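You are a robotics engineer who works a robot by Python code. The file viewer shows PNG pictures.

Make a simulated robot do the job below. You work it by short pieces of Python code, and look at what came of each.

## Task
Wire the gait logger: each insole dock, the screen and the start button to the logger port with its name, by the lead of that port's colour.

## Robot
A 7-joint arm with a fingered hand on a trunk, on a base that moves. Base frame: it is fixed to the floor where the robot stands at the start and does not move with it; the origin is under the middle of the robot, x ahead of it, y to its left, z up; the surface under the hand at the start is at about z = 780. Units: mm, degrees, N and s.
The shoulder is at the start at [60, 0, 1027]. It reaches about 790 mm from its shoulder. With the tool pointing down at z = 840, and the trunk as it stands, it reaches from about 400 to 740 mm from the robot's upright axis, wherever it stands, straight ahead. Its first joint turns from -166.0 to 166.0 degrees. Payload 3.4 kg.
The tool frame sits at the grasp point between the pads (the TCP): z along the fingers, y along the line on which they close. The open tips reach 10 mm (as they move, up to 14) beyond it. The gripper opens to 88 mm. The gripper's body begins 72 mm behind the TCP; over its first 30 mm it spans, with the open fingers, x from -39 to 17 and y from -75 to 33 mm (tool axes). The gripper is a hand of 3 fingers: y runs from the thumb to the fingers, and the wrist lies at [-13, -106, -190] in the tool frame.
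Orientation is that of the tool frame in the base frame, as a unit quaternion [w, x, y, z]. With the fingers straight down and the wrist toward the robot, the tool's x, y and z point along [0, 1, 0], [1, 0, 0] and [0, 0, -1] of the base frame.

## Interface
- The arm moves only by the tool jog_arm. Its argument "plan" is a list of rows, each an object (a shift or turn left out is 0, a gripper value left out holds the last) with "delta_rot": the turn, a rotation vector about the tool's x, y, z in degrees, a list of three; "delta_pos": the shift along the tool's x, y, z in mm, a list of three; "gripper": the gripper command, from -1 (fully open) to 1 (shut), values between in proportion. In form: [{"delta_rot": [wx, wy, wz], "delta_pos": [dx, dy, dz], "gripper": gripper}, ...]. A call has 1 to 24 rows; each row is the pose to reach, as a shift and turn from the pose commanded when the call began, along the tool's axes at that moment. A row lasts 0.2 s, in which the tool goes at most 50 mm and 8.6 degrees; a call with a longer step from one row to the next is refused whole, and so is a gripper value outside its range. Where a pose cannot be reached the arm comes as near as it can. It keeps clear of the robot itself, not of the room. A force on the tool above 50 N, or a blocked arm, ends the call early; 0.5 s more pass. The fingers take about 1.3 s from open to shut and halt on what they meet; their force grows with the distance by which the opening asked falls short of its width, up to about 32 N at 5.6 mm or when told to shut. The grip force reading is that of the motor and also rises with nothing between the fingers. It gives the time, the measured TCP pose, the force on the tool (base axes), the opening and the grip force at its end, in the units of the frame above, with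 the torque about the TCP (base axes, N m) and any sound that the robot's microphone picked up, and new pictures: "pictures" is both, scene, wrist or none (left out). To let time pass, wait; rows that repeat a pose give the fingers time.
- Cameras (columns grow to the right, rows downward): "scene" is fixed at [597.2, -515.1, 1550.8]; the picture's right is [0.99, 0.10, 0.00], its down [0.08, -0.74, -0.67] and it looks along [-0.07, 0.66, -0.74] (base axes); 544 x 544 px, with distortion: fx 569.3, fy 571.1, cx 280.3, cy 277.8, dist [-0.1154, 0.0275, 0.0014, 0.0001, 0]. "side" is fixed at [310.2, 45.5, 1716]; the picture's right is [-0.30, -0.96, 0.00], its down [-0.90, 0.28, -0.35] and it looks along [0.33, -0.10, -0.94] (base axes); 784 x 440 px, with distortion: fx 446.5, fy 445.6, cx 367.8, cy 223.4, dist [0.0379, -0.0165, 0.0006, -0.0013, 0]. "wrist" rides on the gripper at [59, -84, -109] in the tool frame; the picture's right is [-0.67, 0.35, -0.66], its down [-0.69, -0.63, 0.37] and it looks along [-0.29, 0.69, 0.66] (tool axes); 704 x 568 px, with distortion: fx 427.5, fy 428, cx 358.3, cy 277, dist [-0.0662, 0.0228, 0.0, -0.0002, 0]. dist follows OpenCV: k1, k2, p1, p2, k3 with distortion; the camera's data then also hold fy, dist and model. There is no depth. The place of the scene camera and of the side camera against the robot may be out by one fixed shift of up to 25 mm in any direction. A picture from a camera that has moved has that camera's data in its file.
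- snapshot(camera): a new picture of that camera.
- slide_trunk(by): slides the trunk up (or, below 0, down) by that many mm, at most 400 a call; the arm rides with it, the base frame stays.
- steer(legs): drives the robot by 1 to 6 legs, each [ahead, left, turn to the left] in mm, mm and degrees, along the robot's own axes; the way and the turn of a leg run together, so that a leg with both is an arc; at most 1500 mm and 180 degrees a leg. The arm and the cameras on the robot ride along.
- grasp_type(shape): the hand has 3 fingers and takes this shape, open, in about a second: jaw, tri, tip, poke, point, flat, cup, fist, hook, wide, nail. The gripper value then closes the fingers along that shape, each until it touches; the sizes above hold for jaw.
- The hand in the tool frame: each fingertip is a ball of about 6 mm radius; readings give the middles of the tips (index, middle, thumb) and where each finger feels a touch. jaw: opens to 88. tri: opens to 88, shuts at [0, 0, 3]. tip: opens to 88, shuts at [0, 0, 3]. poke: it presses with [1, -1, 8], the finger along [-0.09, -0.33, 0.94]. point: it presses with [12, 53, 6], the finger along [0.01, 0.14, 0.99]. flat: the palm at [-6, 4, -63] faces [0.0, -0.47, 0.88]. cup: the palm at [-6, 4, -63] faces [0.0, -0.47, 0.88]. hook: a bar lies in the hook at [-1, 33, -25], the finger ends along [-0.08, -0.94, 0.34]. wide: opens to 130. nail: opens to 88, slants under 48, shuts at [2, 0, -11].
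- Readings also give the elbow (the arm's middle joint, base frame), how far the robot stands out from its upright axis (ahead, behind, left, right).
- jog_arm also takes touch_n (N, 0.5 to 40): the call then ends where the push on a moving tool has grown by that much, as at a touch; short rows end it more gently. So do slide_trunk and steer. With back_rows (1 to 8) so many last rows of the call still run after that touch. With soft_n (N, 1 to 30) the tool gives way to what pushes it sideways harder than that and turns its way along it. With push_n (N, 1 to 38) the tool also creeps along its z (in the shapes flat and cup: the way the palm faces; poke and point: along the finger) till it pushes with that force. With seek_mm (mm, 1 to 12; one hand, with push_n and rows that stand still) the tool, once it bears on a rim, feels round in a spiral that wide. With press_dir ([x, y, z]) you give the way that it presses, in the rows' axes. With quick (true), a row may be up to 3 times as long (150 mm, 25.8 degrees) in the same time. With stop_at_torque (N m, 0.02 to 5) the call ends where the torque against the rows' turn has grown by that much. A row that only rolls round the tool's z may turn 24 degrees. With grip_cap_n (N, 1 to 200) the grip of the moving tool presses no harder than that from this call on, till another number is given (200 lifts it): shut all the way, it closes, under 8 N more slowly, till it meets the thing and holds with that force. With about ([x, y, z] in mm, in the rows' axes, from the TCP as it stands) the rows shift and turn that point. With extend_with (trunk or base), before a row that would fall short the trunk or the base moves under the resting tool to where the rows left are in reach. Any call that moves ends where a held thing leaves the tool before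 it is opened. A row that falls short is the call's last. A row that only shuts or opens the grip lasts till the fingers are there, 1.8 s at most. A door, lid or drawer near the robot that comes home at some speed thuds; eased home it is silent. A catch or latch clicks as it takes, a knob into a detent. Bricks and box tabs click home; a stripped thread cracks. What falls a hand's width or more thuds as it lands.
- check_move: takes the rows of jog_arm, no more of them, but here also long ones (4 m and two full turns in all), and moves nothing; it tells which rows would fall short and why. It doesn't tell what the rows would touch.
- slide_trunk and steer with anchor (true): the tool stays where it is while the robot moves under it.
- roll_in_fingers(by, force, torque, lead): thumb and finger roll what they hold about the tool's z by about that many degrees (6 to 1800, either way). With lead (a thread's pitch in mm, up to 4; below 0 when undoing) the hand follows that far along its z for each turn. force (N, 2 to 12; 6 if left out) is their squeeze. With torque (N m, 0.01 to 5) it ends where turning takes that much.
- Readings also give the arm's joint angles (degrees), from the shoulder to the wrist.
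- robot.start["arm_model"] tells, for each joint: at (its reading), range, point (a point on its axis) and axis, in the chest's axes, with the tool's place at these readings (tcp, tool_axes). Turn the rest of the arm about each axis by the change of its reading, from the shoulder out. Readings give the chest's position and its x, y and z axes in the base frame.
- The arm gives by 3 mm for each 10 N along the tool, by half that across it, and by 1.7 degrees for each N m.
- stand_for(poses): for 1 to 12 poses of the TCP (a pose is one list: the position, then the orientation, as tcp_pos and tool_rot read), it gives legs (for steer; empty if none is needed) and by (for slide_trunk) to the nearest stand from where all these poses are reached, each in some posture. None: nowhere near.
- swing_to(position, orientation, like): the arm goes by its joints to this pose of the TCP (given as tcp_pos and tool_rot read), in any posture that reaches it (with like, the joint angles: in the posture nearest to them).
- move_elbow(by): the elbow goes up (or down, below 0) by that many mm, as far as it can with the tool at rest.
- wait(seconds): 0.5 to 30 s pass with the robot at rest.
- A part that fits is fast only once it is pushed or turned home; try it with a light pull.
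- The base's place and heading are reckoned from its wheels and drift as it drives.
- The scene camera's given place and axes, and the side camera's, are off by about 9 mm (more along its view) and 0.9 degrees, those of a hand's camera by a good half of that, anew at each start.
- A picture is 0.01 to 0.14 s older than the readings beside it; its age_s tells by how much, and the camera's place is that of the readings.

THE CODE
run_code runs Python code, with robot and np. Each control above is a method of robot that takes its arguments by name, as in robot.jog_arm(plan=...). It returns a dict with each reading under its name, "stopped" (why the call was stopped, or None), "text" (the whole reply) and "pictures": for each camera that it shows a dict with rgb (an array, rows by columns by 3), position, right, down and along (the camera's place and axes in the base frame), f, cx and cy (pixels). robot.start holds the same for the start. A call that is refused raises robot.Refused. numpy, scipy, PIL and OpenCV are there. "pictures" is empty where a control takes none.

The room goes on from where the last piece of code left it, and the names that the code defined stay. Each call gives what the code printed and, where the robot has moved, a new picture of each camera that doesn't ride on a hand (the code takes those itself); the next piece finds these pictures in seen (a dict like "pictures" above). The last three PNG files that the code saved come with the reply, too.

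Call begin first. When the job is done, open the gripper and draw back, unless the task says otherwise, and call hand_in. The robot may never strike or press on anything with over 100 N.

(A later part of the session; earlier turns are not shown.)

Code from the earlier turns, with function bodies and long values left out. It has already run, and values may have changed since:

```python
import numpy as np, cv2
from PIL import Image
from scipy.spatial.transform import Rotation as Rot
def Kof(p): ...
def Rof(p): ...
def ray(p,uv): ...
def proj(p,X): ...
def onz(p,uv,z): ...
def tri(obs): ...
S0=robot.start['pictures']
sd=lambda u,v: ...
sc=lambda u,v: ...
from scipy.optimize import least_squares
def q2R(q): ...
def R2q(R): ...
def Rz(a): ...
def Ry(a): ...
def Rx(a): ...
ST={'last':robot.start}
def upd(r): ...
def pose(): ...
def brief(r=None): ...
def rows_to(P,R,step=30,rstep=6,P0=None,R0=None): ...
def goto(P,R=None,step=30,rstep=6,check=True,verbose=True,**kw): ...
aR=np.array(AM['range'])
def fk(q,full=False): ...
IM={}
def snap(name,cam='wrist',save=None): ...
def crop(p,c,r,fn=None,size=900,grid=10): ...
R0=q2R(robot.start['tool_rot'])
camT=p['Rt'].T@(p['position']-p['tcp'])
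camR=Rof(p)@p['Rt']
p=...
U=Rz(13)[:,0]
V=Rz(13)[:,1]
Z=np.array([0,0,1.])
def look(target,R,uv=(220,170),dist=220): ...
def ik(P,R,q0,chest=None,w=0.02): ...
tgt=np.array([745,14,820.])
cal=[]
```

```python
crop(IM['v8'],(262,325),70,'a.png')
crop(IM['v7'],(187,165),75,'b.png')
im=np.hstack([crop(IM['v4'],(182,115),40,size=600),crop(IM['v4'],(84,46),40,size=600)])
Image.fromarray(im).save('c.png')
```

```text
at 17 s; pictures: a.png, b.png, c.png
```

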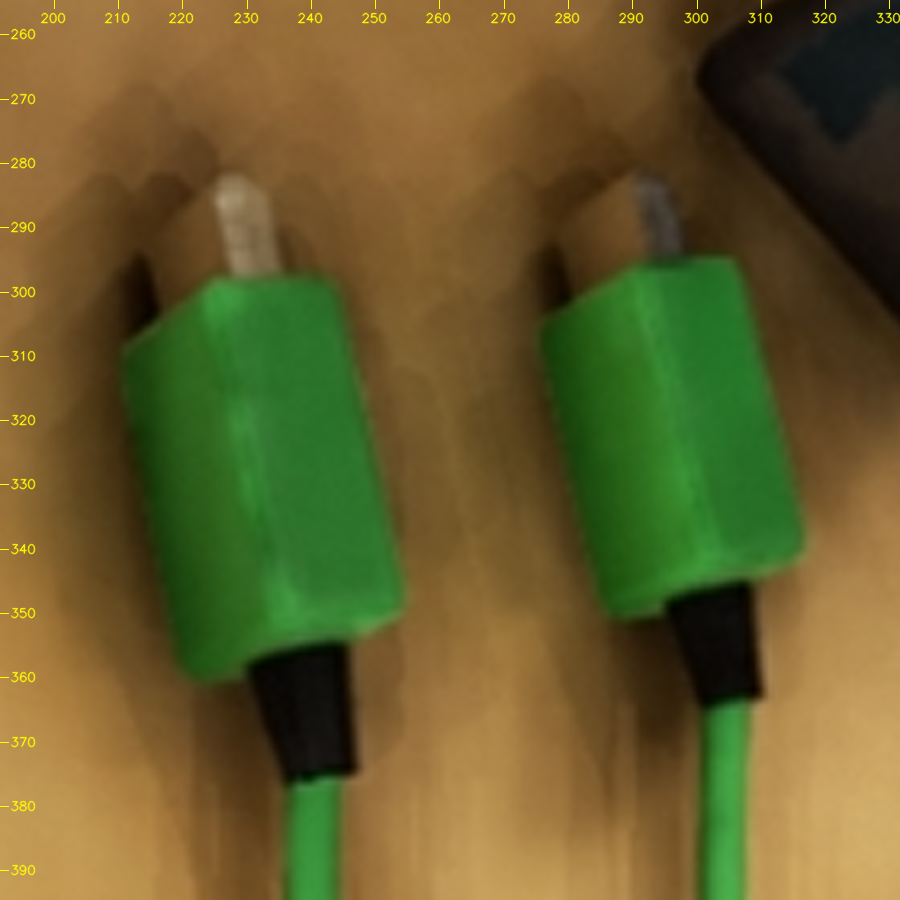

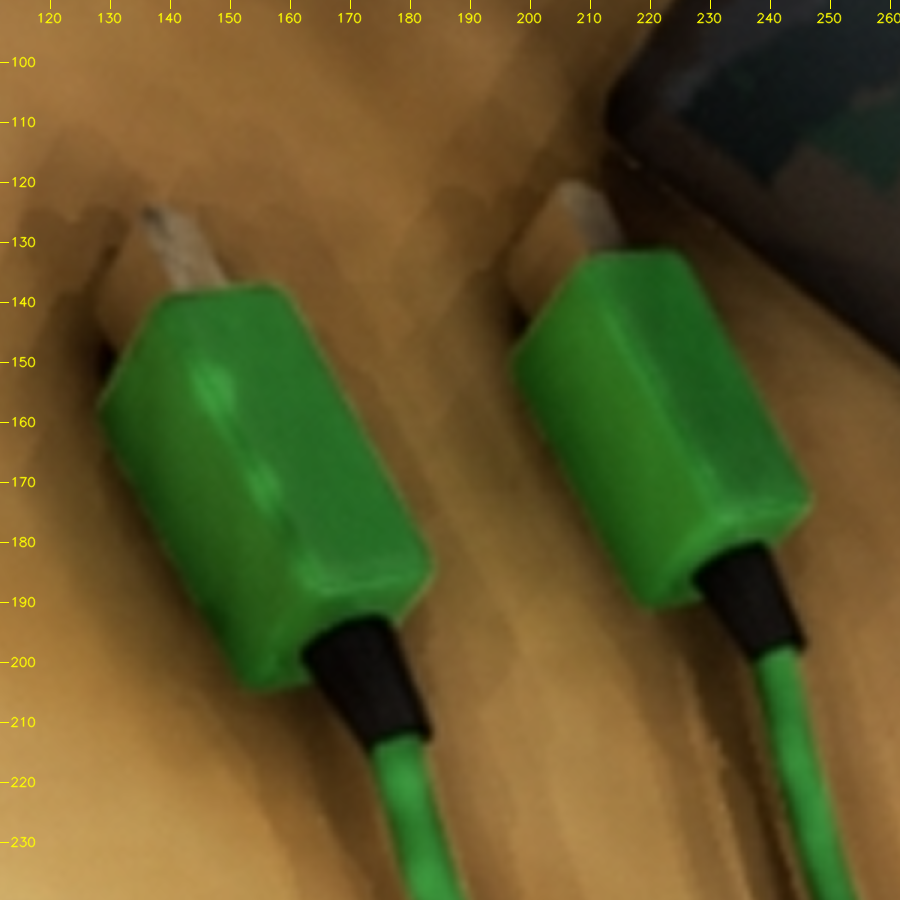

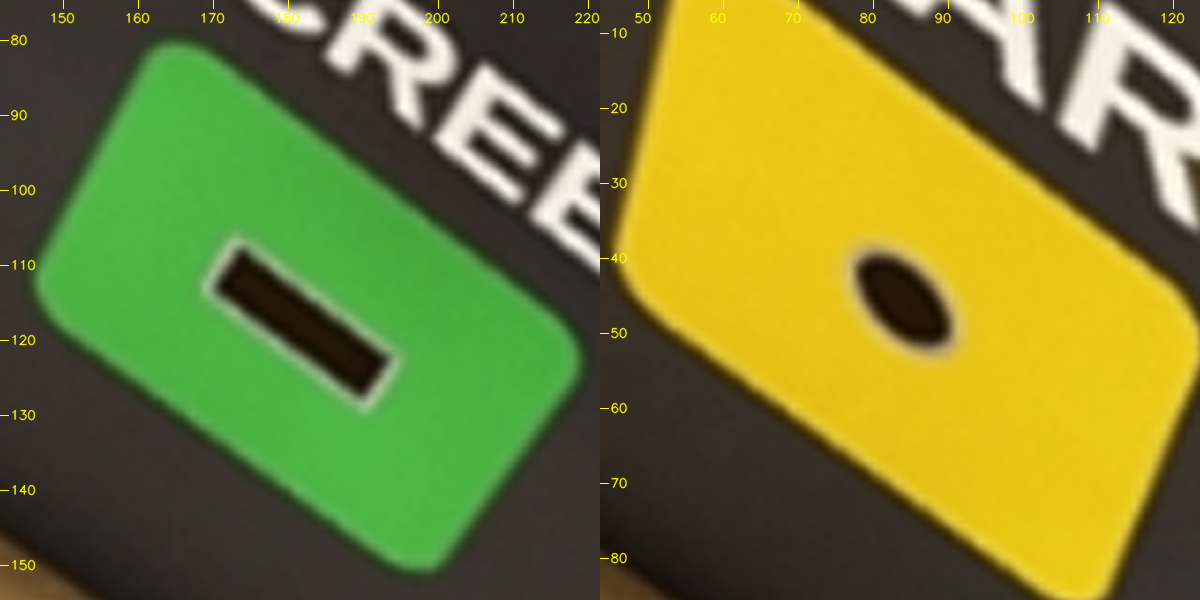

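```python
def grip(g,n=1,**kw):
    r=upd(robot.jog_arm(plan=[dict(gripper=float(g))]*n,**kw)); print('grip',round(g,2),'w',r['gripper_width'],'ff',r['finger_force'],r['fingertips'],'F',r['ft_force'],r['stopped'] or ''); return r
goto([560,150,980],R0)
goto([530,-170,1180],R0,step=40)
for w in [44,30,20,10]:
    grip(1-2*w/88)
p=snap('h1','scene'); c=proj(p,p['tcp']+[-60,0,80]); crop(p,c,150,'a.png',grid=20)
snap('hw',save='c.png')
goto([530,-170,1180],Rz(70)@R0)
p=snap('h2','scene'); c=proj(p,p['tcp']+[0,-60,80]); crop(p,c,150,'b.png',grid=20)
```

```text
t 18.3 tcp [560.0, 148.5, 979.6] F [0.9, -0.3, -0.4] T [-0.02, 0.02, 0.0] w 87.5 ff 0.1 q [-24.0, 19.0, -6.1, 94.6, -17.3, 32.1, 30.9]  
   err 1.6 mm 0.4 deg
t 21.5 tcp [531.8, -169.3, 1180.1] F [0.1, 0.6, -0.9] T [0.0, 0.02, 0.02] w 87.5 ff 0.1 q [17.4, 18.8, -13.2, 57.7, 21.9, 71.5, -29.7]  
   err 1.9 mm 0.4 deg
grip 0.0 w 42.7 ff 0.1 [[5.4, 27.5, 3.3], [-9.7, 27.8, 2.4], [0.0, -27.6, 2.7]] F [0.2, 0.2, 1.1] 
grip 0.32 w 28.1 ff 0.1 [[5.5, 20.2, 4.4], [-8.9, 21.0, 3.3], [0.1, -21.0, 2.6]] F [0.8, 0.1, 0.4] 
grip 0.55 w 19.2 ff 0.0 [[4.6, 15.3, 3.5], [-9.2, 15.8, 3.2], [0.9, -14.7, 2.0]] F [0.2, 0.6, -0.1] 
grip 0.77 w 9.3 ff 0.1 [[4.7, 11.0, 2.8], [-8.2, 10.1, 3.1], [-0.1, -10.4, 2.5]] F [-0.1, 0.0, 0.1] 
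t 28.8 tcp [527.9, -168.1, 1178.0] F [0.0, -1.0, 1.3] T [0.04, 0.01, 0.01] w 10.3 ff 0.1 q [31.3, 45.1, -2.8, 15.5, 37.6, 102.4, -57.2]  
   err 3.5 mm 31.9 deg
at 29 s; pictures: scene, side, a.png, c.png, b.png
```

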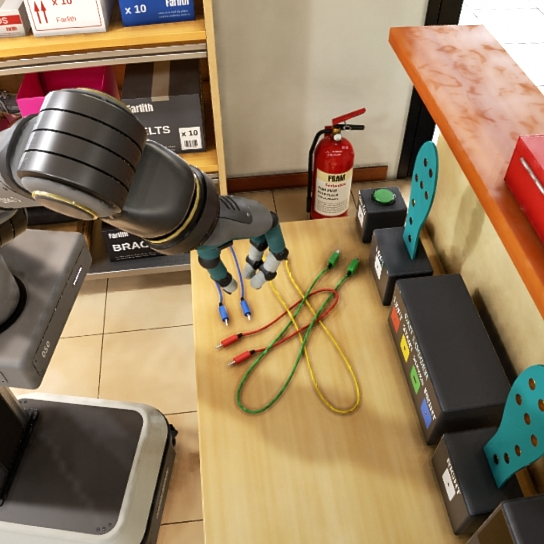

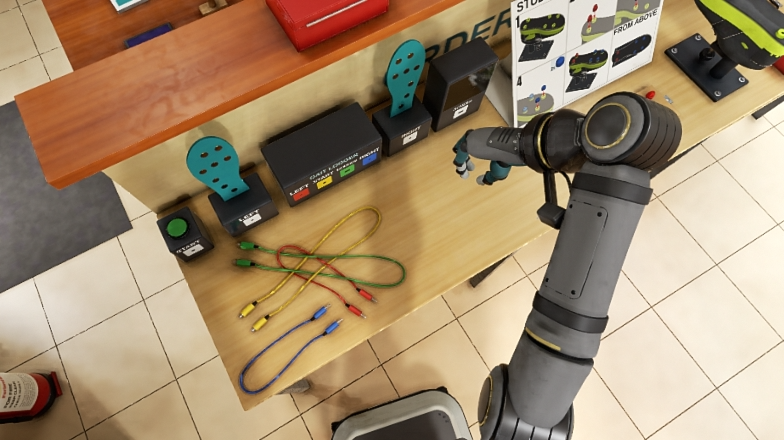

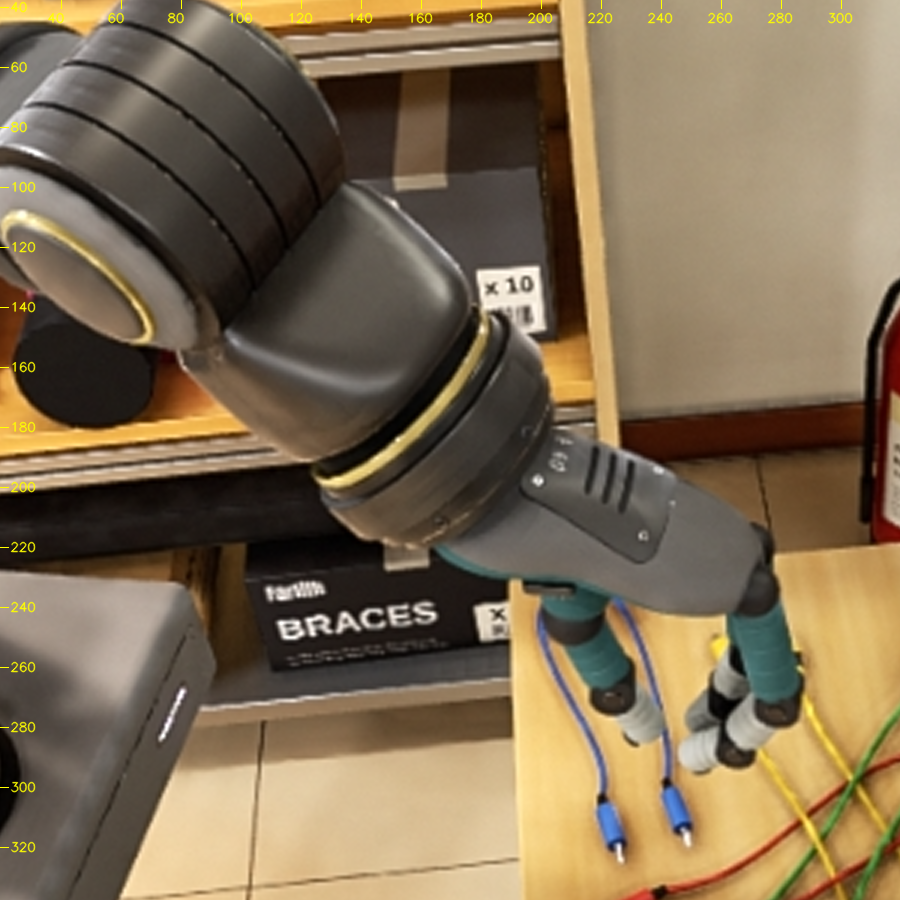

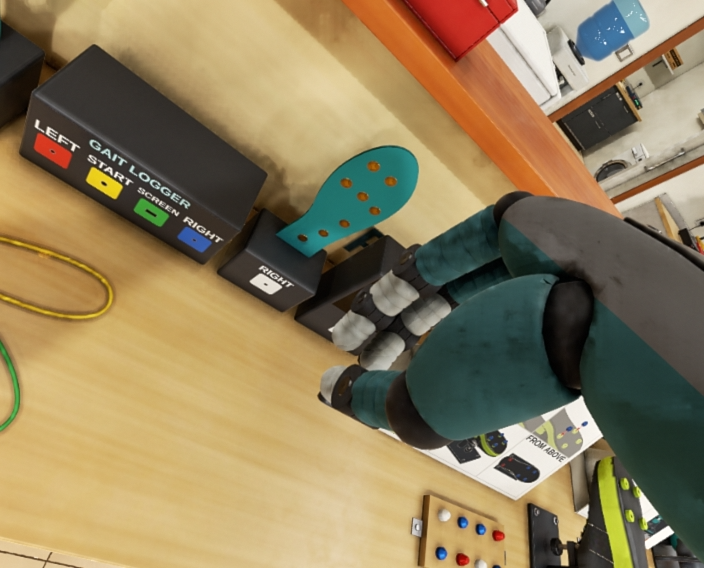

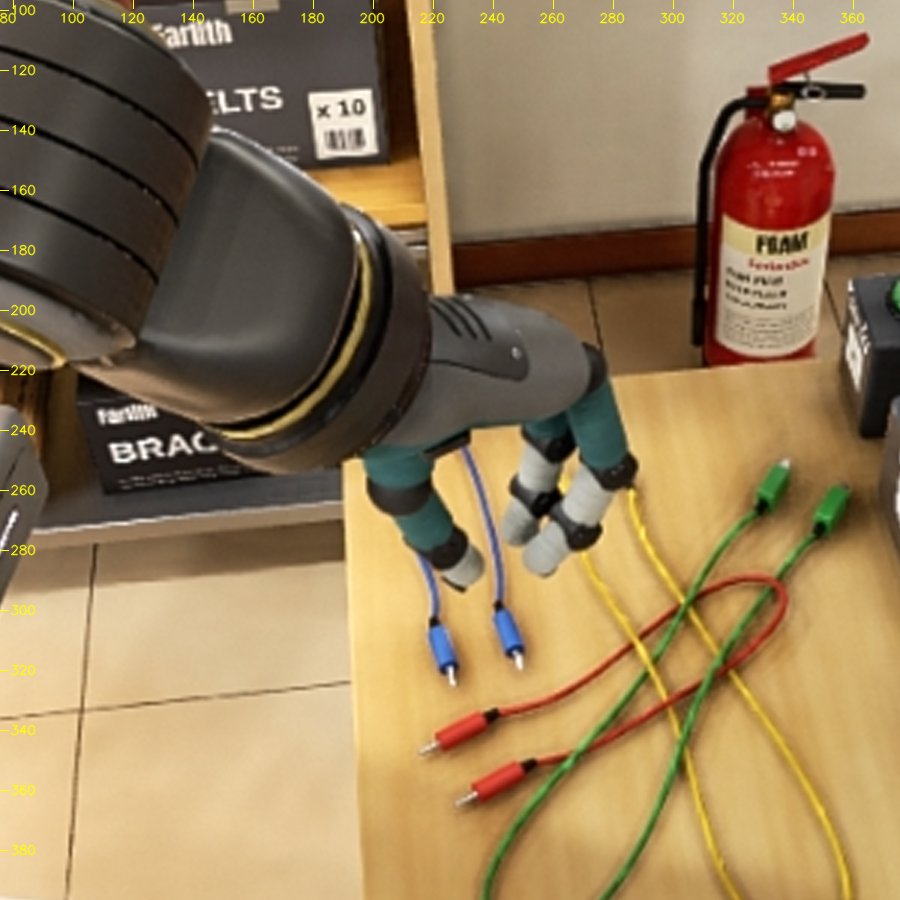

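```python
p=IM['hw'];im=p['rgb'].copy()
camT=np.array([59,-84,-109.])
pc=dict(p);pc['position']=camT;pc['right'],pc['down'],pc['along']=camR
for t in [0,15,30]:
  for s in [-1,1]:
    for d in [10,20,30,40,50]:
        X=np.array([s*d*np.cos(np.radians(t)),0,3+d*np.sin(np.radians(t))]);uv=proj(pc,X);cv2.circle(im,(int(uv[0]),int(uv[1])),2,{0:(255,0,0),15:(0,255,0),30:(0,0,255)}[t],-1)
for X in [[5,11,3],[-9,11,3],[0,-11,3]]:
    uv=proj(pc,X);print(uv);cv2.circle(im,(int(uv[0]),int(uv[1])),3,(255,0,255),-1)
q=dict(p);q['rgb']=im;crop(q,(350,350),110,'a.png',grid=20)
p=IM['h1']
def on_tool_plane(p,uv,ax,val):
    o,d=ray(p,uv);o=p['Rt'].T@(o-p['tcp']);d=p['Rt'].T@d;return o+d*(val-o[ax])/d[ax]
print('thumb tip',on_tool_plane(p,(235,279),0,0),'mid tip',on_tool_plane(p,(253,288),0,-9))
print('pip outer',on_tool_plane(p,(286.5,272),0,-18),'dip outer',on_tool_plane(p,(272,287),0,-13),'mcp',on_tool_plane(p,(279,234),0,-25))
goto([520,-60,1000],R0)
```

```text
[346.53 327.29]
[371.96 351.69]
[332.5  384.07]
thumb tip [  0.   -12.55  23.57] mid tip [-9.    5.53 23.81]
pip outer [-18.    36.82 -10.96] dip outer [-13.    23.56  15.72] mcp [-25.    31.01 -61.56]
t 31.1 tcp [519.9, -59.9, 1001.8] F [-0.5, -0.7, 0.4] T [0.0, -0.01, -0.01] w 10.3 ff 0.1 q [7.6, 6.5, -4.4, 106.7, 15.0, 31.3, -22.4]  
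   err 1.8 mm 0.3 deg
at 31 s; pictures: scene, side, a.png
```

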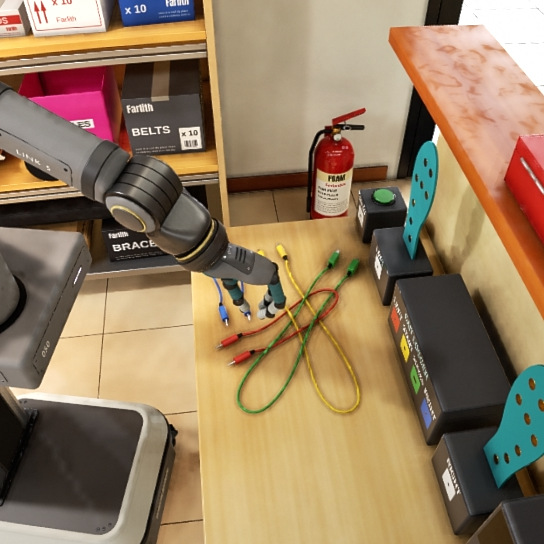

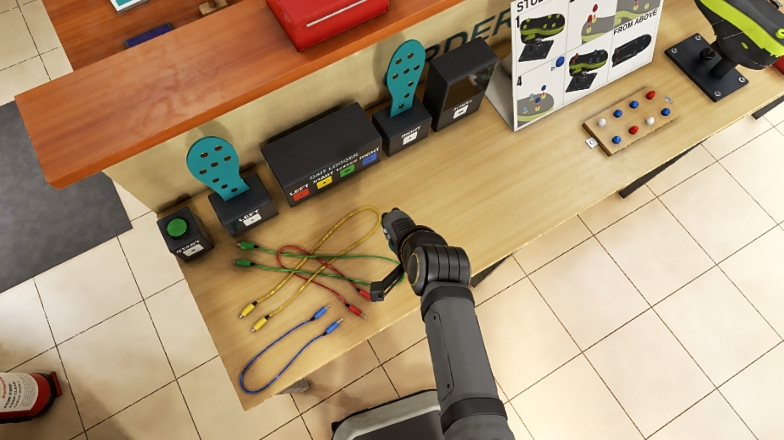

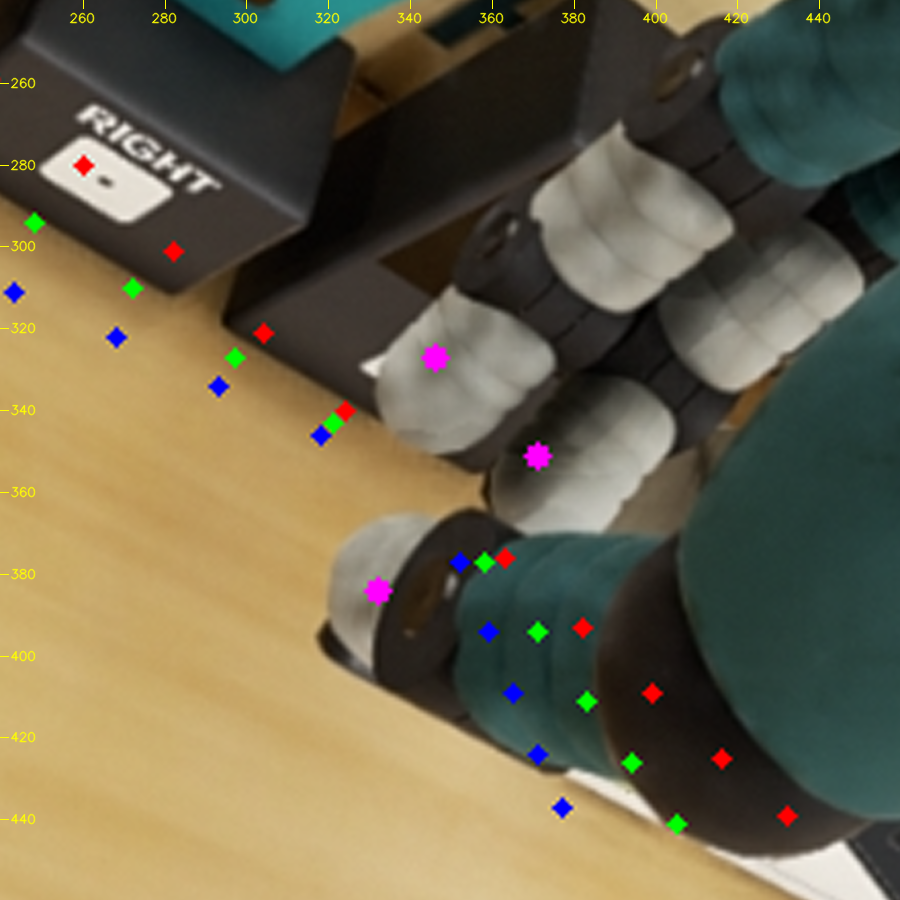

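```python
T=lambda X:np.array([np.dot(X,U),np.dot(X,V),X[2]])
crop(seen['side'],(400,340),130,'a.png',grid=20)
crop(seen['scene'],(110,380),170,'b.png',grid=20)
for n,uv in dict(leg1=(305,386),leg2=(473,283),leg3=(622,192)).items(): print(n,T(onz(S0['side'],uv,0)))
for z in [100,200,300]:
    print(z,onz(S0['side'],(440,390),z),onz(S0['side'],(335,425),z),onz(S0['scene'],(165,410),z))
for z in [800,870,950]: print(z,onz(S0['scene'],(85,235),z),onz(S0['scene'],(38,375),z))
print(T(onz(S0['side'],sd(400,1370),788)),T(onz(S0['side'],sd(1400,780),788)))
```

```text
leg1 [436.33 163.05   0.  ]
leg2 [ 441.1  -574.99    0.  ]
leg3 [  449.07 -1332.78     0.  ]
100 [ 236.57 -186.94  100.  ] [238.52 180.09 100.  ] [187.84 241.83 100.  ]
200 [ 241.13 -172.56  200.  ] [242.95 171.76 200.  ] [216.06 189.66 200.  ]
300 [ 245.68 -158.18  300.  ] [247.39 163.43 300.  ] [244.27 137.48 300.  ]
800 [142.12 226.02 800.  ] [170.86 -87.32 800.  ]
870 [184.55 156.93 870.  ] [ 210.61 -127.21  870.  ]
950 [233.04  77.96 950.  ] [ 256.04 -172.79  950.  ]
[399.07 196.74 788.  ] [ 394.58 -480.29  788.  ]
at 31 s; pictures: a.png, b.png
```

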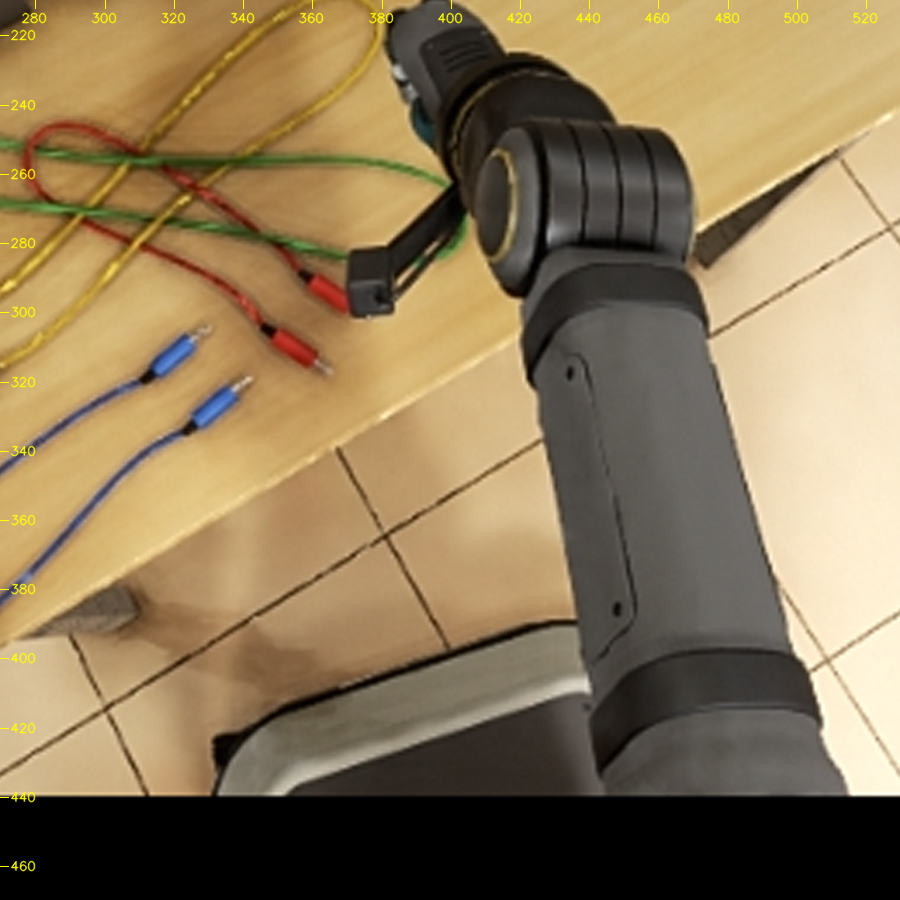

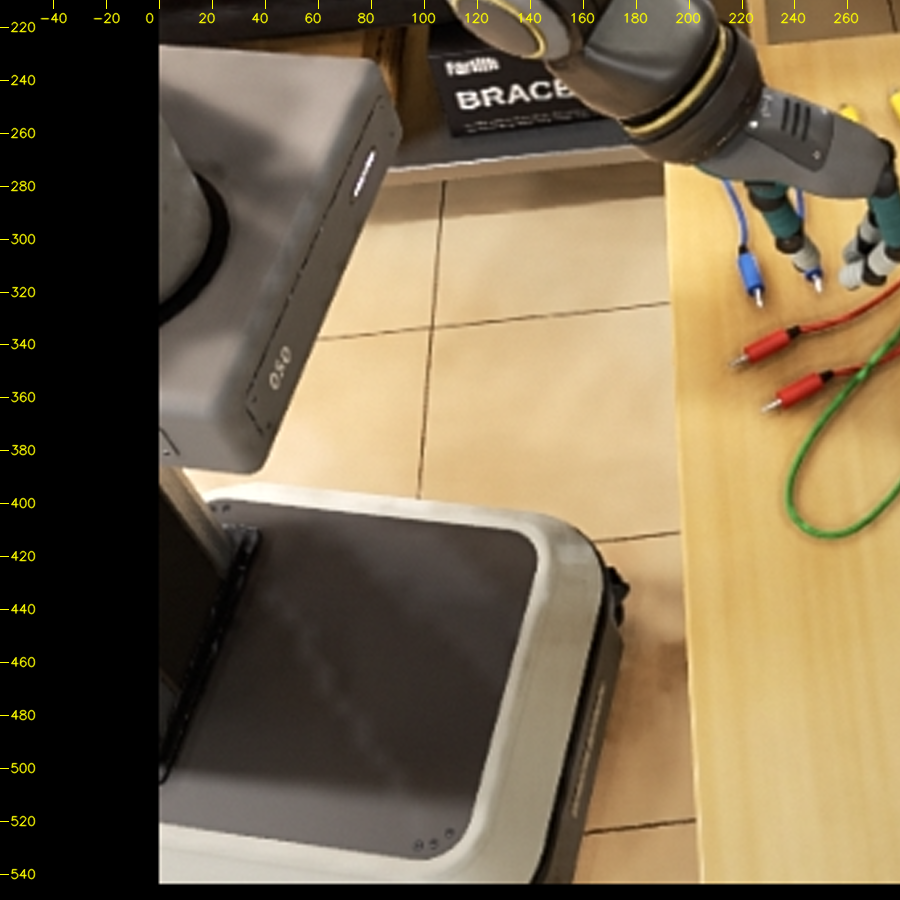

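```python
crop(IM['v6'],(190,185),150,'a.png',size=1100,grid=20)
crop(IM['v2'],(130,410),160,'b.png',size=1100,grid=20)
crop(IM['v7'],(300,390),130,'c.png',size=1100,grid=20)
```

```text
at 31 s; pictures: a.png, b.png, c.png
```

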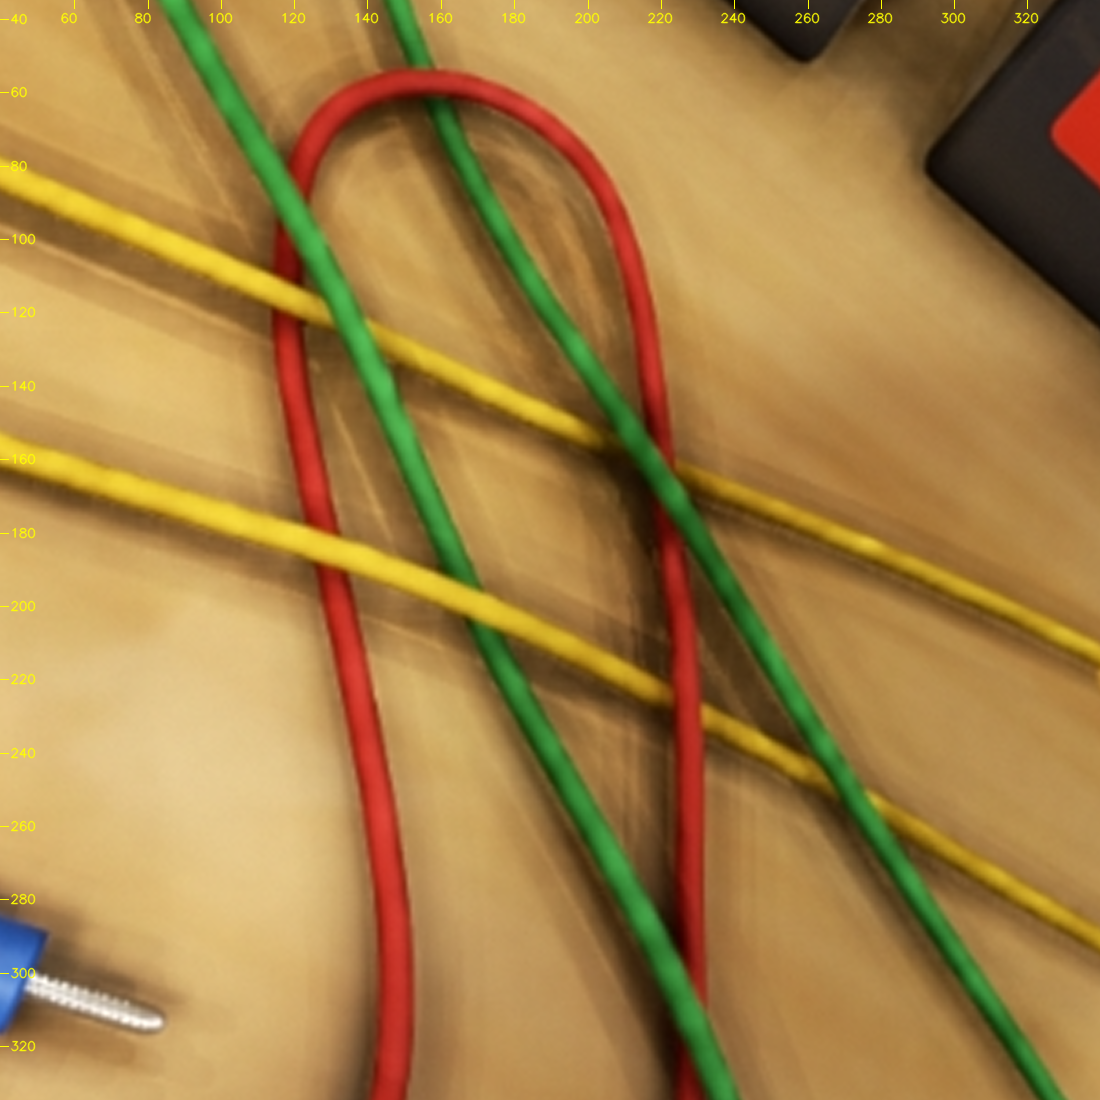

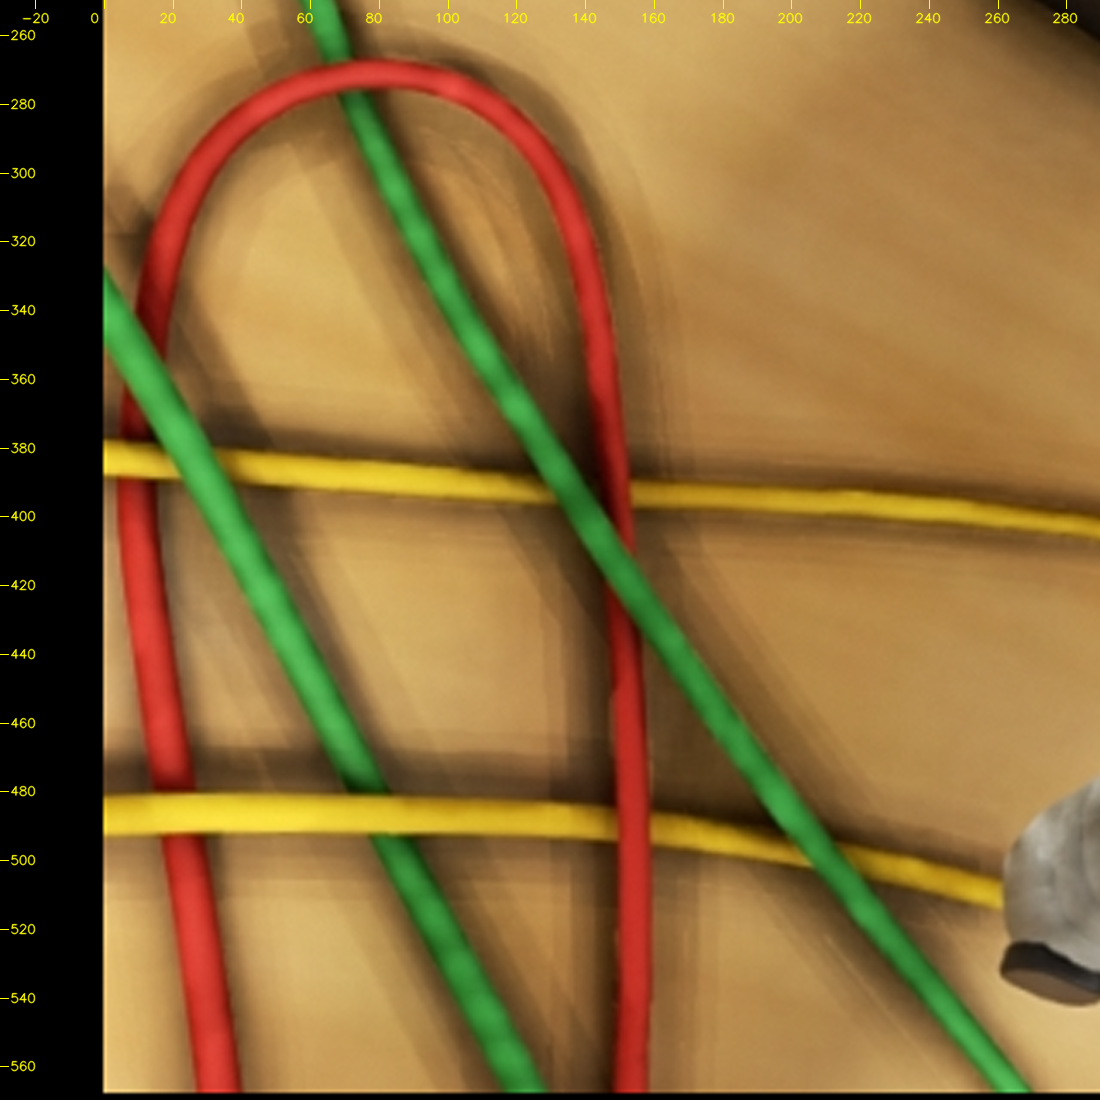

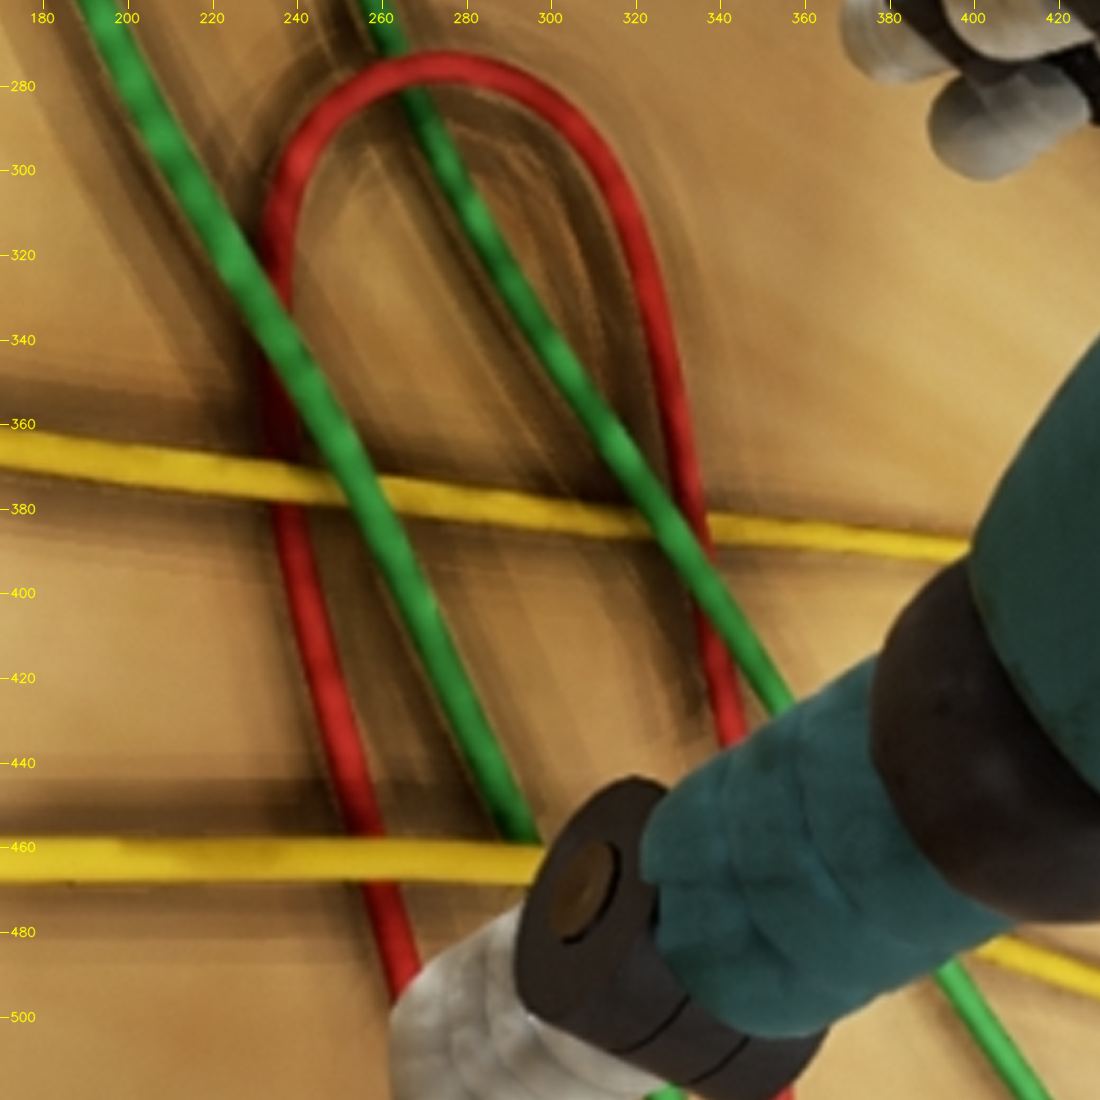

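```python
goto([450,-20,1000],R0)
r=upd(robot.steer(legs=[[0,0,12.6],[110,20,0]]))
print(r['text'])
r=upd(robot.slide_trunk(by=40));brief()
print(r['chest position'],r['robot x, y, heading'])
```

```text
t 32.1 tcp [449.8, -19.8, 998.6] F [-0.5, 0.1, 0.4] T [0.0, -0.01, 0.02] w 10.3 ff 0.0 q [5.0, -9.5, -1.4, 124.6, 7.4, 28.1, -11.7]  
   err 1.4 mm 0.4 deg
time_s: 34.2
tcp_pos: [547.2, 122.6, 999.0]
tool_rot: [0.001, 0.627, 0.779, 0.0]
ft_force: [-0.1, 0.2, 0.4]
torque: [0.01, 0.02, 0.01]
gripper_width: 10.3
finger_force: 0.0
shape: jaw
fingertips: [[4.6, 10.7, 3.8], [-8.4, 11.7, 2.5], [0.2, -11.2, 2.6]]
joint angles: [5.0, -9.4, -1.5, 124.5, 7.5, 28.3, -11.8]
elbow: [149.1, 55.0, 1288.1]
trunk travel left (down, up): [-500.0, 90.0]
robot x, y, heading: [103.8, 44.0, 12.3]
stands out: [495.0, 272.0, 270.0, 280.0]
chest position: [102.9, 45.2, 1025.9]
chest axes: [[0.9758, 0.2186, 0.0012], [-0.2186, 0.9758, -0.0003], [-0.0013, 0.0001, 1.0]]
t 35.2 tcp [547.1, 123.0, 1039.3] F [0.6, -0.3, 0.5] T [-0.01, -0.02, -0.01] w 10.3 ff 0.0 q [5.0, -9.4, -1.4, 124.6, 7.5, 28.3, -11.8]  
[102.9, 44.8, 1066.9] [103.6, 44.0, 12.3]
at 35 s; pictures: scene, side
```

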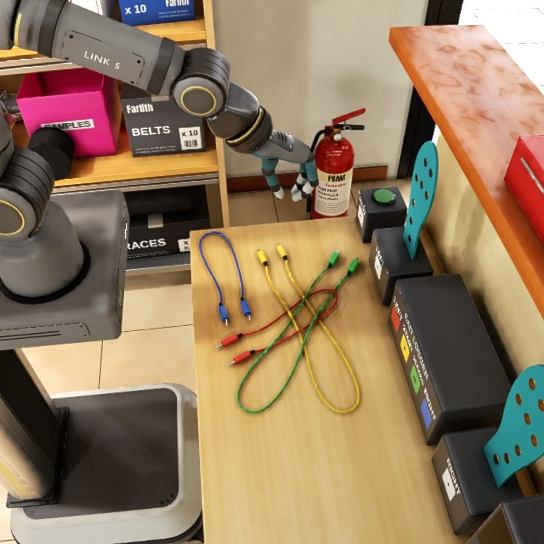

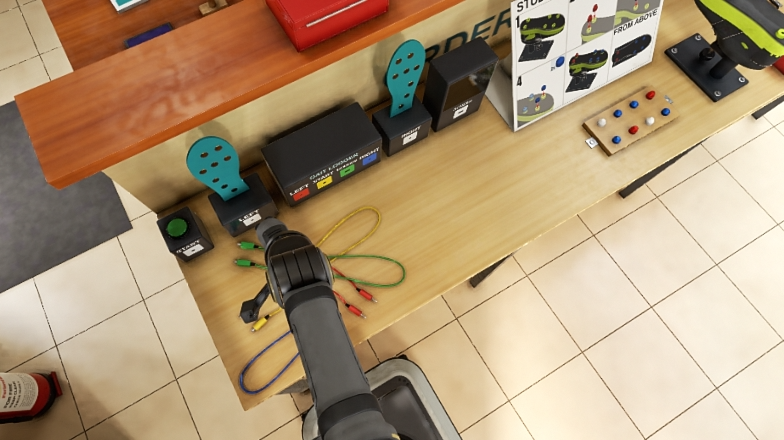

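```python
U=Rz(12.6)[:,0];V=Rz(12.6)[:,1]
T=lambda X:np.array([np.dot(X,U),np.dot(X,V),X[2]])
W=lambda u,v,z:U*u+V*v+Z*z
def tt(n,obs):
    X,e=tri([(IM[k] if k in IM else S0[k],uv) for k,uv in obs]);print(n,T(X),e)
tt('L insole low dot',[('v1',(386,140)),('wrist',(314,206))])
tt('L insole dot',[('v1',(531,62)),('wrist',(389,168)),('v8',(614,132))])
tt('L insole top dot',[('v1',(588,12)),('wrist',(413,146))])
tt('L insole top',[('side',(211,136)),('wrist',(436,110))])
tt('R insole low dot',[('v4',(457,182)),('v5',(303,39))])
tt('logger top front left',[('v2',(353,150)),('v7',(508,170))])
tt('logger bottom front left',[('v2',(252,234)),('v3',(104,117)),('v6',(293,78))])
tt('logger top front right',[('v4',(367,149)),('hw',(227,237))])
tt('screen top front left',[('v5',(493,82)),('side',(447,81))])
tt('screen top front right',[('v5',(600,205)),('side',(498,58))])
tt('screen bottom left',[('v5',(292,232)),('v4',(414,328)),('hw',(295,318))])
tt('LEFT dock top fr',[('v2',(277,134)),('v7',(438,156))])
tt('sign bottom left',[('v4',(519,494)),('side',(515,131))])
tt('sign bottom left2',[('v3',(585,530)),('v4',(519,494))])
tt('counter corner',[('side',(56,187)),('scene',(390,29))])
tt('START btn',[('v1',(226,36)),('v8',(333,47))])
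print('sign top?',T(onz(S0['side'],(513,0),1000)),T(onz(S0['side'],(513,0),1050)))
for n,obs in dict(r2tip=[('v6',(130,516))],r1tip=[('v6',(229,495))],b1tip=[('v6',(84,314))]).items(): print(n,T(onz(IM['v6'],obs[0][1],786)))
tt('g2 rear',[('v7',(177.5,212.5)),('v8',(240.5,375.5))])
tt('g1 rear',[('v7',(241,198)),('v8',(305,363.5))])
tt('g2 tip top',[('v7',(139,123.5)),('v8',(228,282))])
tt('g2 body top rear right',[('v7',(183.5,184)),('v8',(254.5,349))])
tt('g2 body top rear left',[('v7',(163,187)),('v8',(235.5,351))])
tt('g2 body bottom rear left',[('v7',(153,204)),('v8',(221,360))])
tt('g2 body top front right',[('v7',(159,137)),('v8',(243.5,298))])
tt('b1 tip',[('v6',(83,314)),('v1',(273,564))])
```

```text
L insole low dot [775.06  33.79 890.08] [1.22 1.22]
L insole dot [812.8   11.56 977.63] [26.08 13.09 37.84]
L insole top dot [ 772.87   17.81 1045.68] [1.32 1.32]
L insole top [ 787.78   16.1  1076.63] [13.12 13.12]
R insole low dot [ 779.33 -366.5   891.58] [0.07 0.07]
logger top front left [724.94 -55.06 890.53] [1.71 1.71]
logger bottom front left [729.32 -54.56 784.52] [1.34 1.38 2.67]
logger top front right [ 693.3  -276.02  916.26] [0.82 0.82]
screen top front left [ 740.64 -451.04  967.43] [1.81 1.81]
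screen top front right [ 737.31 -570.76  968.72] [3.97 3.97]
screen bottom left [ 735.23 -442.46  787.37] [0.96 0.4  0.85]
LEFT dock top fr [728.23 -24.09 864.72] [1.25 1.25]
sign bottom left [ 646.99 -625.36  775.2 ] [1.67 1.67]
sign bottom left2 [ 647.37 -619.59  779.21] [0.49 0.49]
counter corner [ 742.96  210.6  1163.86] [0.13 0.13]
START btn [765.76 167.29 870.6 ] [1.38 1.38]
sign top? [ 822.75 -663.56 1000.  ] [ 787.13 -618.85 1050.  ]
r2tip [429.55 -82.8  786.  ]
r1tip [ 447.98 -118.61  786.  ]
b1tip [490.87 -30.12 786.  ]
g2 rear [644.58  70.31 794.65] [0.47 0.47]
g1 rear [676.86  48.1  793.77] [0.36 0.36]
g2 tip top [670.41 107.18 800.57] [0.27 0.27]
g2 body top rear right [655.08  75.49 802.04] [0.64 0.64]
g2 body top rear left [646.81  81.6  802.16] [0.89 0.89]
g2 body bottom rear left [646.59  81.12 786.8 ] [0.71 0.71]
g2 body top front right [669.41  96.63 802.56] [0.48 0.48]
b1 tip [489.4  -29.98 790.37] [0.37 0.37]
at 35 s; pictures: none, as the robot has not moved
```

```python
TH=12.6
def RA(az,tilt=0,roll=0):
    # az: plug direction in table frame; roll about plug axis (positive: thumb goes up)
    t=np.radians(tilt);x=np.array([np.cos(t),0,np.sin(t)]);z=np.array([np.sin(t),0,-np.cos(t)]);y=np.cross(z,x)
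    return Rz(TH+az)@Rx(roll)@np.array([x,y,z]).T
print(RA(0,30,90).T@Z)
HP=[((5,11,3),7),((-9,11,3),7),((0,-11,3),7),((8,32,-27),9),((-16,32,-27),9),((8,22,-75),11),((-28,22,-75),11),((3,-30,-30),11),((3,-48,-70),17),((-11,-20,-95),28),((-11,-60,-130),32),((-13,-106,-190),48),((-13,-148,-246),65),((62,-90,-115),22),((30,-100,-160),15)]
BOX=[('table',(395,900),(-1500,215),(700,785)),('logger',(728,850),(-305,-52),(785,892)),('Ldock',(728,820),(-26,78),(785,866)),('Rdock',(730,820),(-420,-320),(785,868)),('start',(728,800),(122,200),(785,875)),
('Lins',(770,782),(-25,70),(866,1090)),('Rins',(772,785),(-415,-320),(866,1090)),('screen',(735,800),(-572,-445),(785,970)),('counter',(740,1100),(-1500,215),(1125,1170)),('wall',(850,900),(-1500,215),(785,1125)),('sign',(645,850),(-950,-618),(785,1080))]
def clear(P,R,skip=0):
    best=(1e9,)
    for i,(c,r) in enumerate(HP):
        if i<skip: continue
        X=T(P+R@np.array(c))
        for n,a,b,cz in BOX:
            lo=np.array([a[0],b[0],cz[0]]);hi=np.array([a[1],b[1],cz[1]])
            d=np.linalg.norm(np.maximum(0,np.maximum(lo-X,X-hi)))-r
            if d<best[0]: best=(round(d,1),n,i)
    return best
def pathinfo(P,R,P0=None,R0=None,q0=None,n=10,skip=0,chest=None):
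    if P0 is None: P0,R0=pose()
    q=np.array(ST['last']['joint angles'] if q0 is None else q0,float)
    w=Rot.from_matrix(R0.T@R).as_rotvec();best=(1e9,);me=0
    for s in np.linspace(0,1,n+1)[1:]:
        Ps=P0+(P-P0)*s;Rs=R0@Rot.from_rotvec(w*s).as_matrix()
        c=clear(Ps,Rs,skip)
        if c[0]<best[0]:best=c
        q,e=ik(Ps,Rs,q,chest);me=max(me,e)
    return q,round(me,1),best
tgt=W(728,-150,826)
cal=[]
for az,ti,ro,uv,d in [(90,0,0,(200,150),280),(120,0,0,(200,150),270),(110,15,-20,(170,200),270),(60,0,0,(220,170),230),(30,15,0,(260,130),240),(0,15,0,(330,100),270),(0,35,0,(280,170),230),(0,40,45,(280,170),230),(10,45,90,(250,170),240),(50,30,45,(200,170),260)]:
    R=RA(az,ti,ro);cal.append((look(tgt,R,uv,d),R))
P0,Rp=pose();q=None
for P,R in cal:
    q,e,c=pathinfo(P,R,P0,Rp,q);print(T(P),q,e,c);P0,Rp=P,R
```

```text
[ 0. -1. -0.]
[ 621.47 -250.98  917.81] [ 32.82  34.72  -8.68  91.62  52.71  34.75 -78.2 ] 0.0 (np.float64(82.3), 'logger', 3)
[ 691.38 -286.02  910.64] [ 38.75  73.17  -7.19  25.04  43.73  72.67 -80.16] 0.0 (np.float64(20.5), 'logger', 1)
[ 675.33 -292.39  874.26] [ 49.93  80.09   4.37  29.43  57.51  73.12 -86.33] 0.0 (np.float64(18.5), 'logger', 4)
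[ 623.88 -183.24  883.12] [  0.28  31.89 -28.19 108.82  58.59   9.82 -45.28] 0.0 (np.float64(23.2), 'logger', 4)
[ 599.56 -108.23  846.15] [  3.66  27.84  -8.72 123.83  67.82 -16.31 -16.8 ] 0.0 (np.float64(48.9), 'table', 1)
[653.51  -1.8  835.39] [ -6.97  43.77   5.22  96.59 120.41 -51.75 -30.59] 0.0 (np.float64(38.2), 'table', 1)
[653.93 -60.71 825.64] [-11.78  42.18  -8.67 112.5   84.97 -35.09  15.57] 0.0 (np.float64(26.0), 'table', 1)
[654.24 -82.04 884.32] [ 57.04  36.85  43.02 113.36 129.25 -13.66 -42.34] 0.0 (np.float64(31.0), 'table', 1)
[ 636.67 -155.66  914.84] [ 86.09  81.89  73.66  82.05 156.04 -58.53 -85.15] 0.0 (np.float64(62.7), 'logger', 0)
[ 617.63 -214.55  907.13] [  70.81   76.69   73.87   59.24  133.19  -77.4  -138.56] 0.0 (np.float64(74.3), 'logger', 3)
at 35 s; pictures: none, as the robot has not moved
```

```python
cal[1]=(cal[1][0]-U*30,cal[1][1]);cal[2]=(cal[2][0]-U*30+Z*10,cal[2][1])
for i in (4,5,6): cal[i]=(cal[i][0]+Z*20,cal[i][1])
ims=[]
for i,(P,R) in enumerate(cal[:9]):
    q,e,c=pathinfo(P,R)
    if c[0]<15: print('skip',i,c);continue
    r=goto(P,R)
    if r['stopped']:break
    p=snap('c%d'%i);ims.append(cv2.resize(p['rgb'],(470,379)));print('   elbow',T(r['elbow']),r['chest position'])
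def sheet(ims,cols,fn):
    ims=list(ims)
    while len(ims)%cols: ims.append(np.zeros_like(ims[0]))
    Image.fromarray(np.vstack([np.hstack(ims[i:i+cols]) for i in range(0,len(ims),cols)])).save(fn)
sheet(ims,3,'a.png')
```

```text
t 37.7 tcp [662.8, -109.5, 917.0] F [0.2, 0.1, -0.1] T [0.01, 0.01, -0.01] w 10.3 ff 0.0 q [30.3, 35.2, -11.9, 91.2, 54.8, 35.8, -78.8]  
   err 1.8 mm 0.3 deg
   elbow [ 319.68  -78.94 1262.4 ] [103.4, 44.5, 1066.5]
t 39.5 tcp [707.5, -134.6, 910.5] F [0.1, 0.4, 0.5] T [-0.02, 0.01, 0.0] w 10.3 ff 0.0 q [38.9, 60.6, -8.0, 47.7, 46.4, 67.0, -89.8]  
   err 0.4 mm 0.5 deg
   elbow [ 358.74 -137.06 1164.  ] [104.2, 44.5, 1066.3]
t 41.0 tcp [693.6, -145.2, 884.2] F [-0.1, -0.1, -1.0] T [-0.03, -0.01, -0.01] w 10.3 ff 0.0 q [52.4, 69.1, 2.7, 48.0, 60.8, 71.6, -94.2]  
   err 0.6 mm 0.4 deg
   elbow [ 331.42 -177.68 1127.8 ] [104.2, 44.4, 1066.3]
t 43.6 tcp [647.8, -42.0, 882.6] F [-0.2, -0.2, 0.4] T [-0.02, 0.01, 0.0] w 10.3 ff 0.1 q [0.2, 31.9, -28.2, 108.8, 58.0, 9.8, -44.5]  
   err 1.4 mm 0.2 deg
   elbow [ 338.82    3.47 1272.4 ] [104.0, 44.9, 1066.8]
t 45.3 tcp [609.4, 23.9, 864.5] F [-0.6, 0.5, 0.6] T [-0.04, 0.01, 0.01] w 10.3 ff 0.1 q [-14.7, 26.8, -28.6, 124.0, 77.4, -8.3, -22.1]  
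   err 2.2 mm 0.2 deg
   elbow [ 313.     41.52 1286.  ] [103.1, 43.7, 1066.2]
t 46.7 tcp [638.8, 143.5, 856.8] F [0.3, 0.0, 0.3] T [0.01, 0.01, 0.0] w 10.3 ff 0.0 q [-19.4, 40.9, -9.9, 97.0, 132.8, -47.9, -39.0]  
   err 3.1 mm 0.6 deg
   elbow [ 357.62   78.89 1241.9 ] [103.2, 44.0, 1065.9]
t 48.1 tcp [649.7, 82.5, 844.7] F [0.6, -0.9, -0.4] T [0.01, 0.0, -0.01] w 10.3 ff 0.1 q [-33.9, 44.0, -33.5, 114.1, 100.5, -21.3, 9.9]  
   err 2.2 mm 0.5 deg
   elbow [ 346.62  114.95 1235.1 ] [103.2, 44.0, 1066.7]
t 50.3 tcp [657.8, 63.0, 884.2] F [-0.1, -0.2, 0.7] T [0.0, -0.01, 0.01] w 10.3 ff 0.0 q [52.6, 34.8, 38.1, 113.0, 138.1, -12.3, -49.1]  
   err 1.5 mm 0.5 deg
   elbow [ 292.82 -101.01 1265.  ] [103.2, 43.5, 1066.7]
t 52.4 tcp [654.6, -13.1, 915.8] F [0.8, -0.3, -0.3] T [-0.03, 0.01, 0.01] w 10.3 ff 0.0 q [87.9, 86.1, 81.1, 82.3, 147.7, -62.2, -78.9]  
   err 1.2 mm 0.1 deg
   elbow [ 212.75 -236.4  1065.2 ] [102.5, 43.5, 1049.8]
at 52 s; pictures: scene, side, a.png
```

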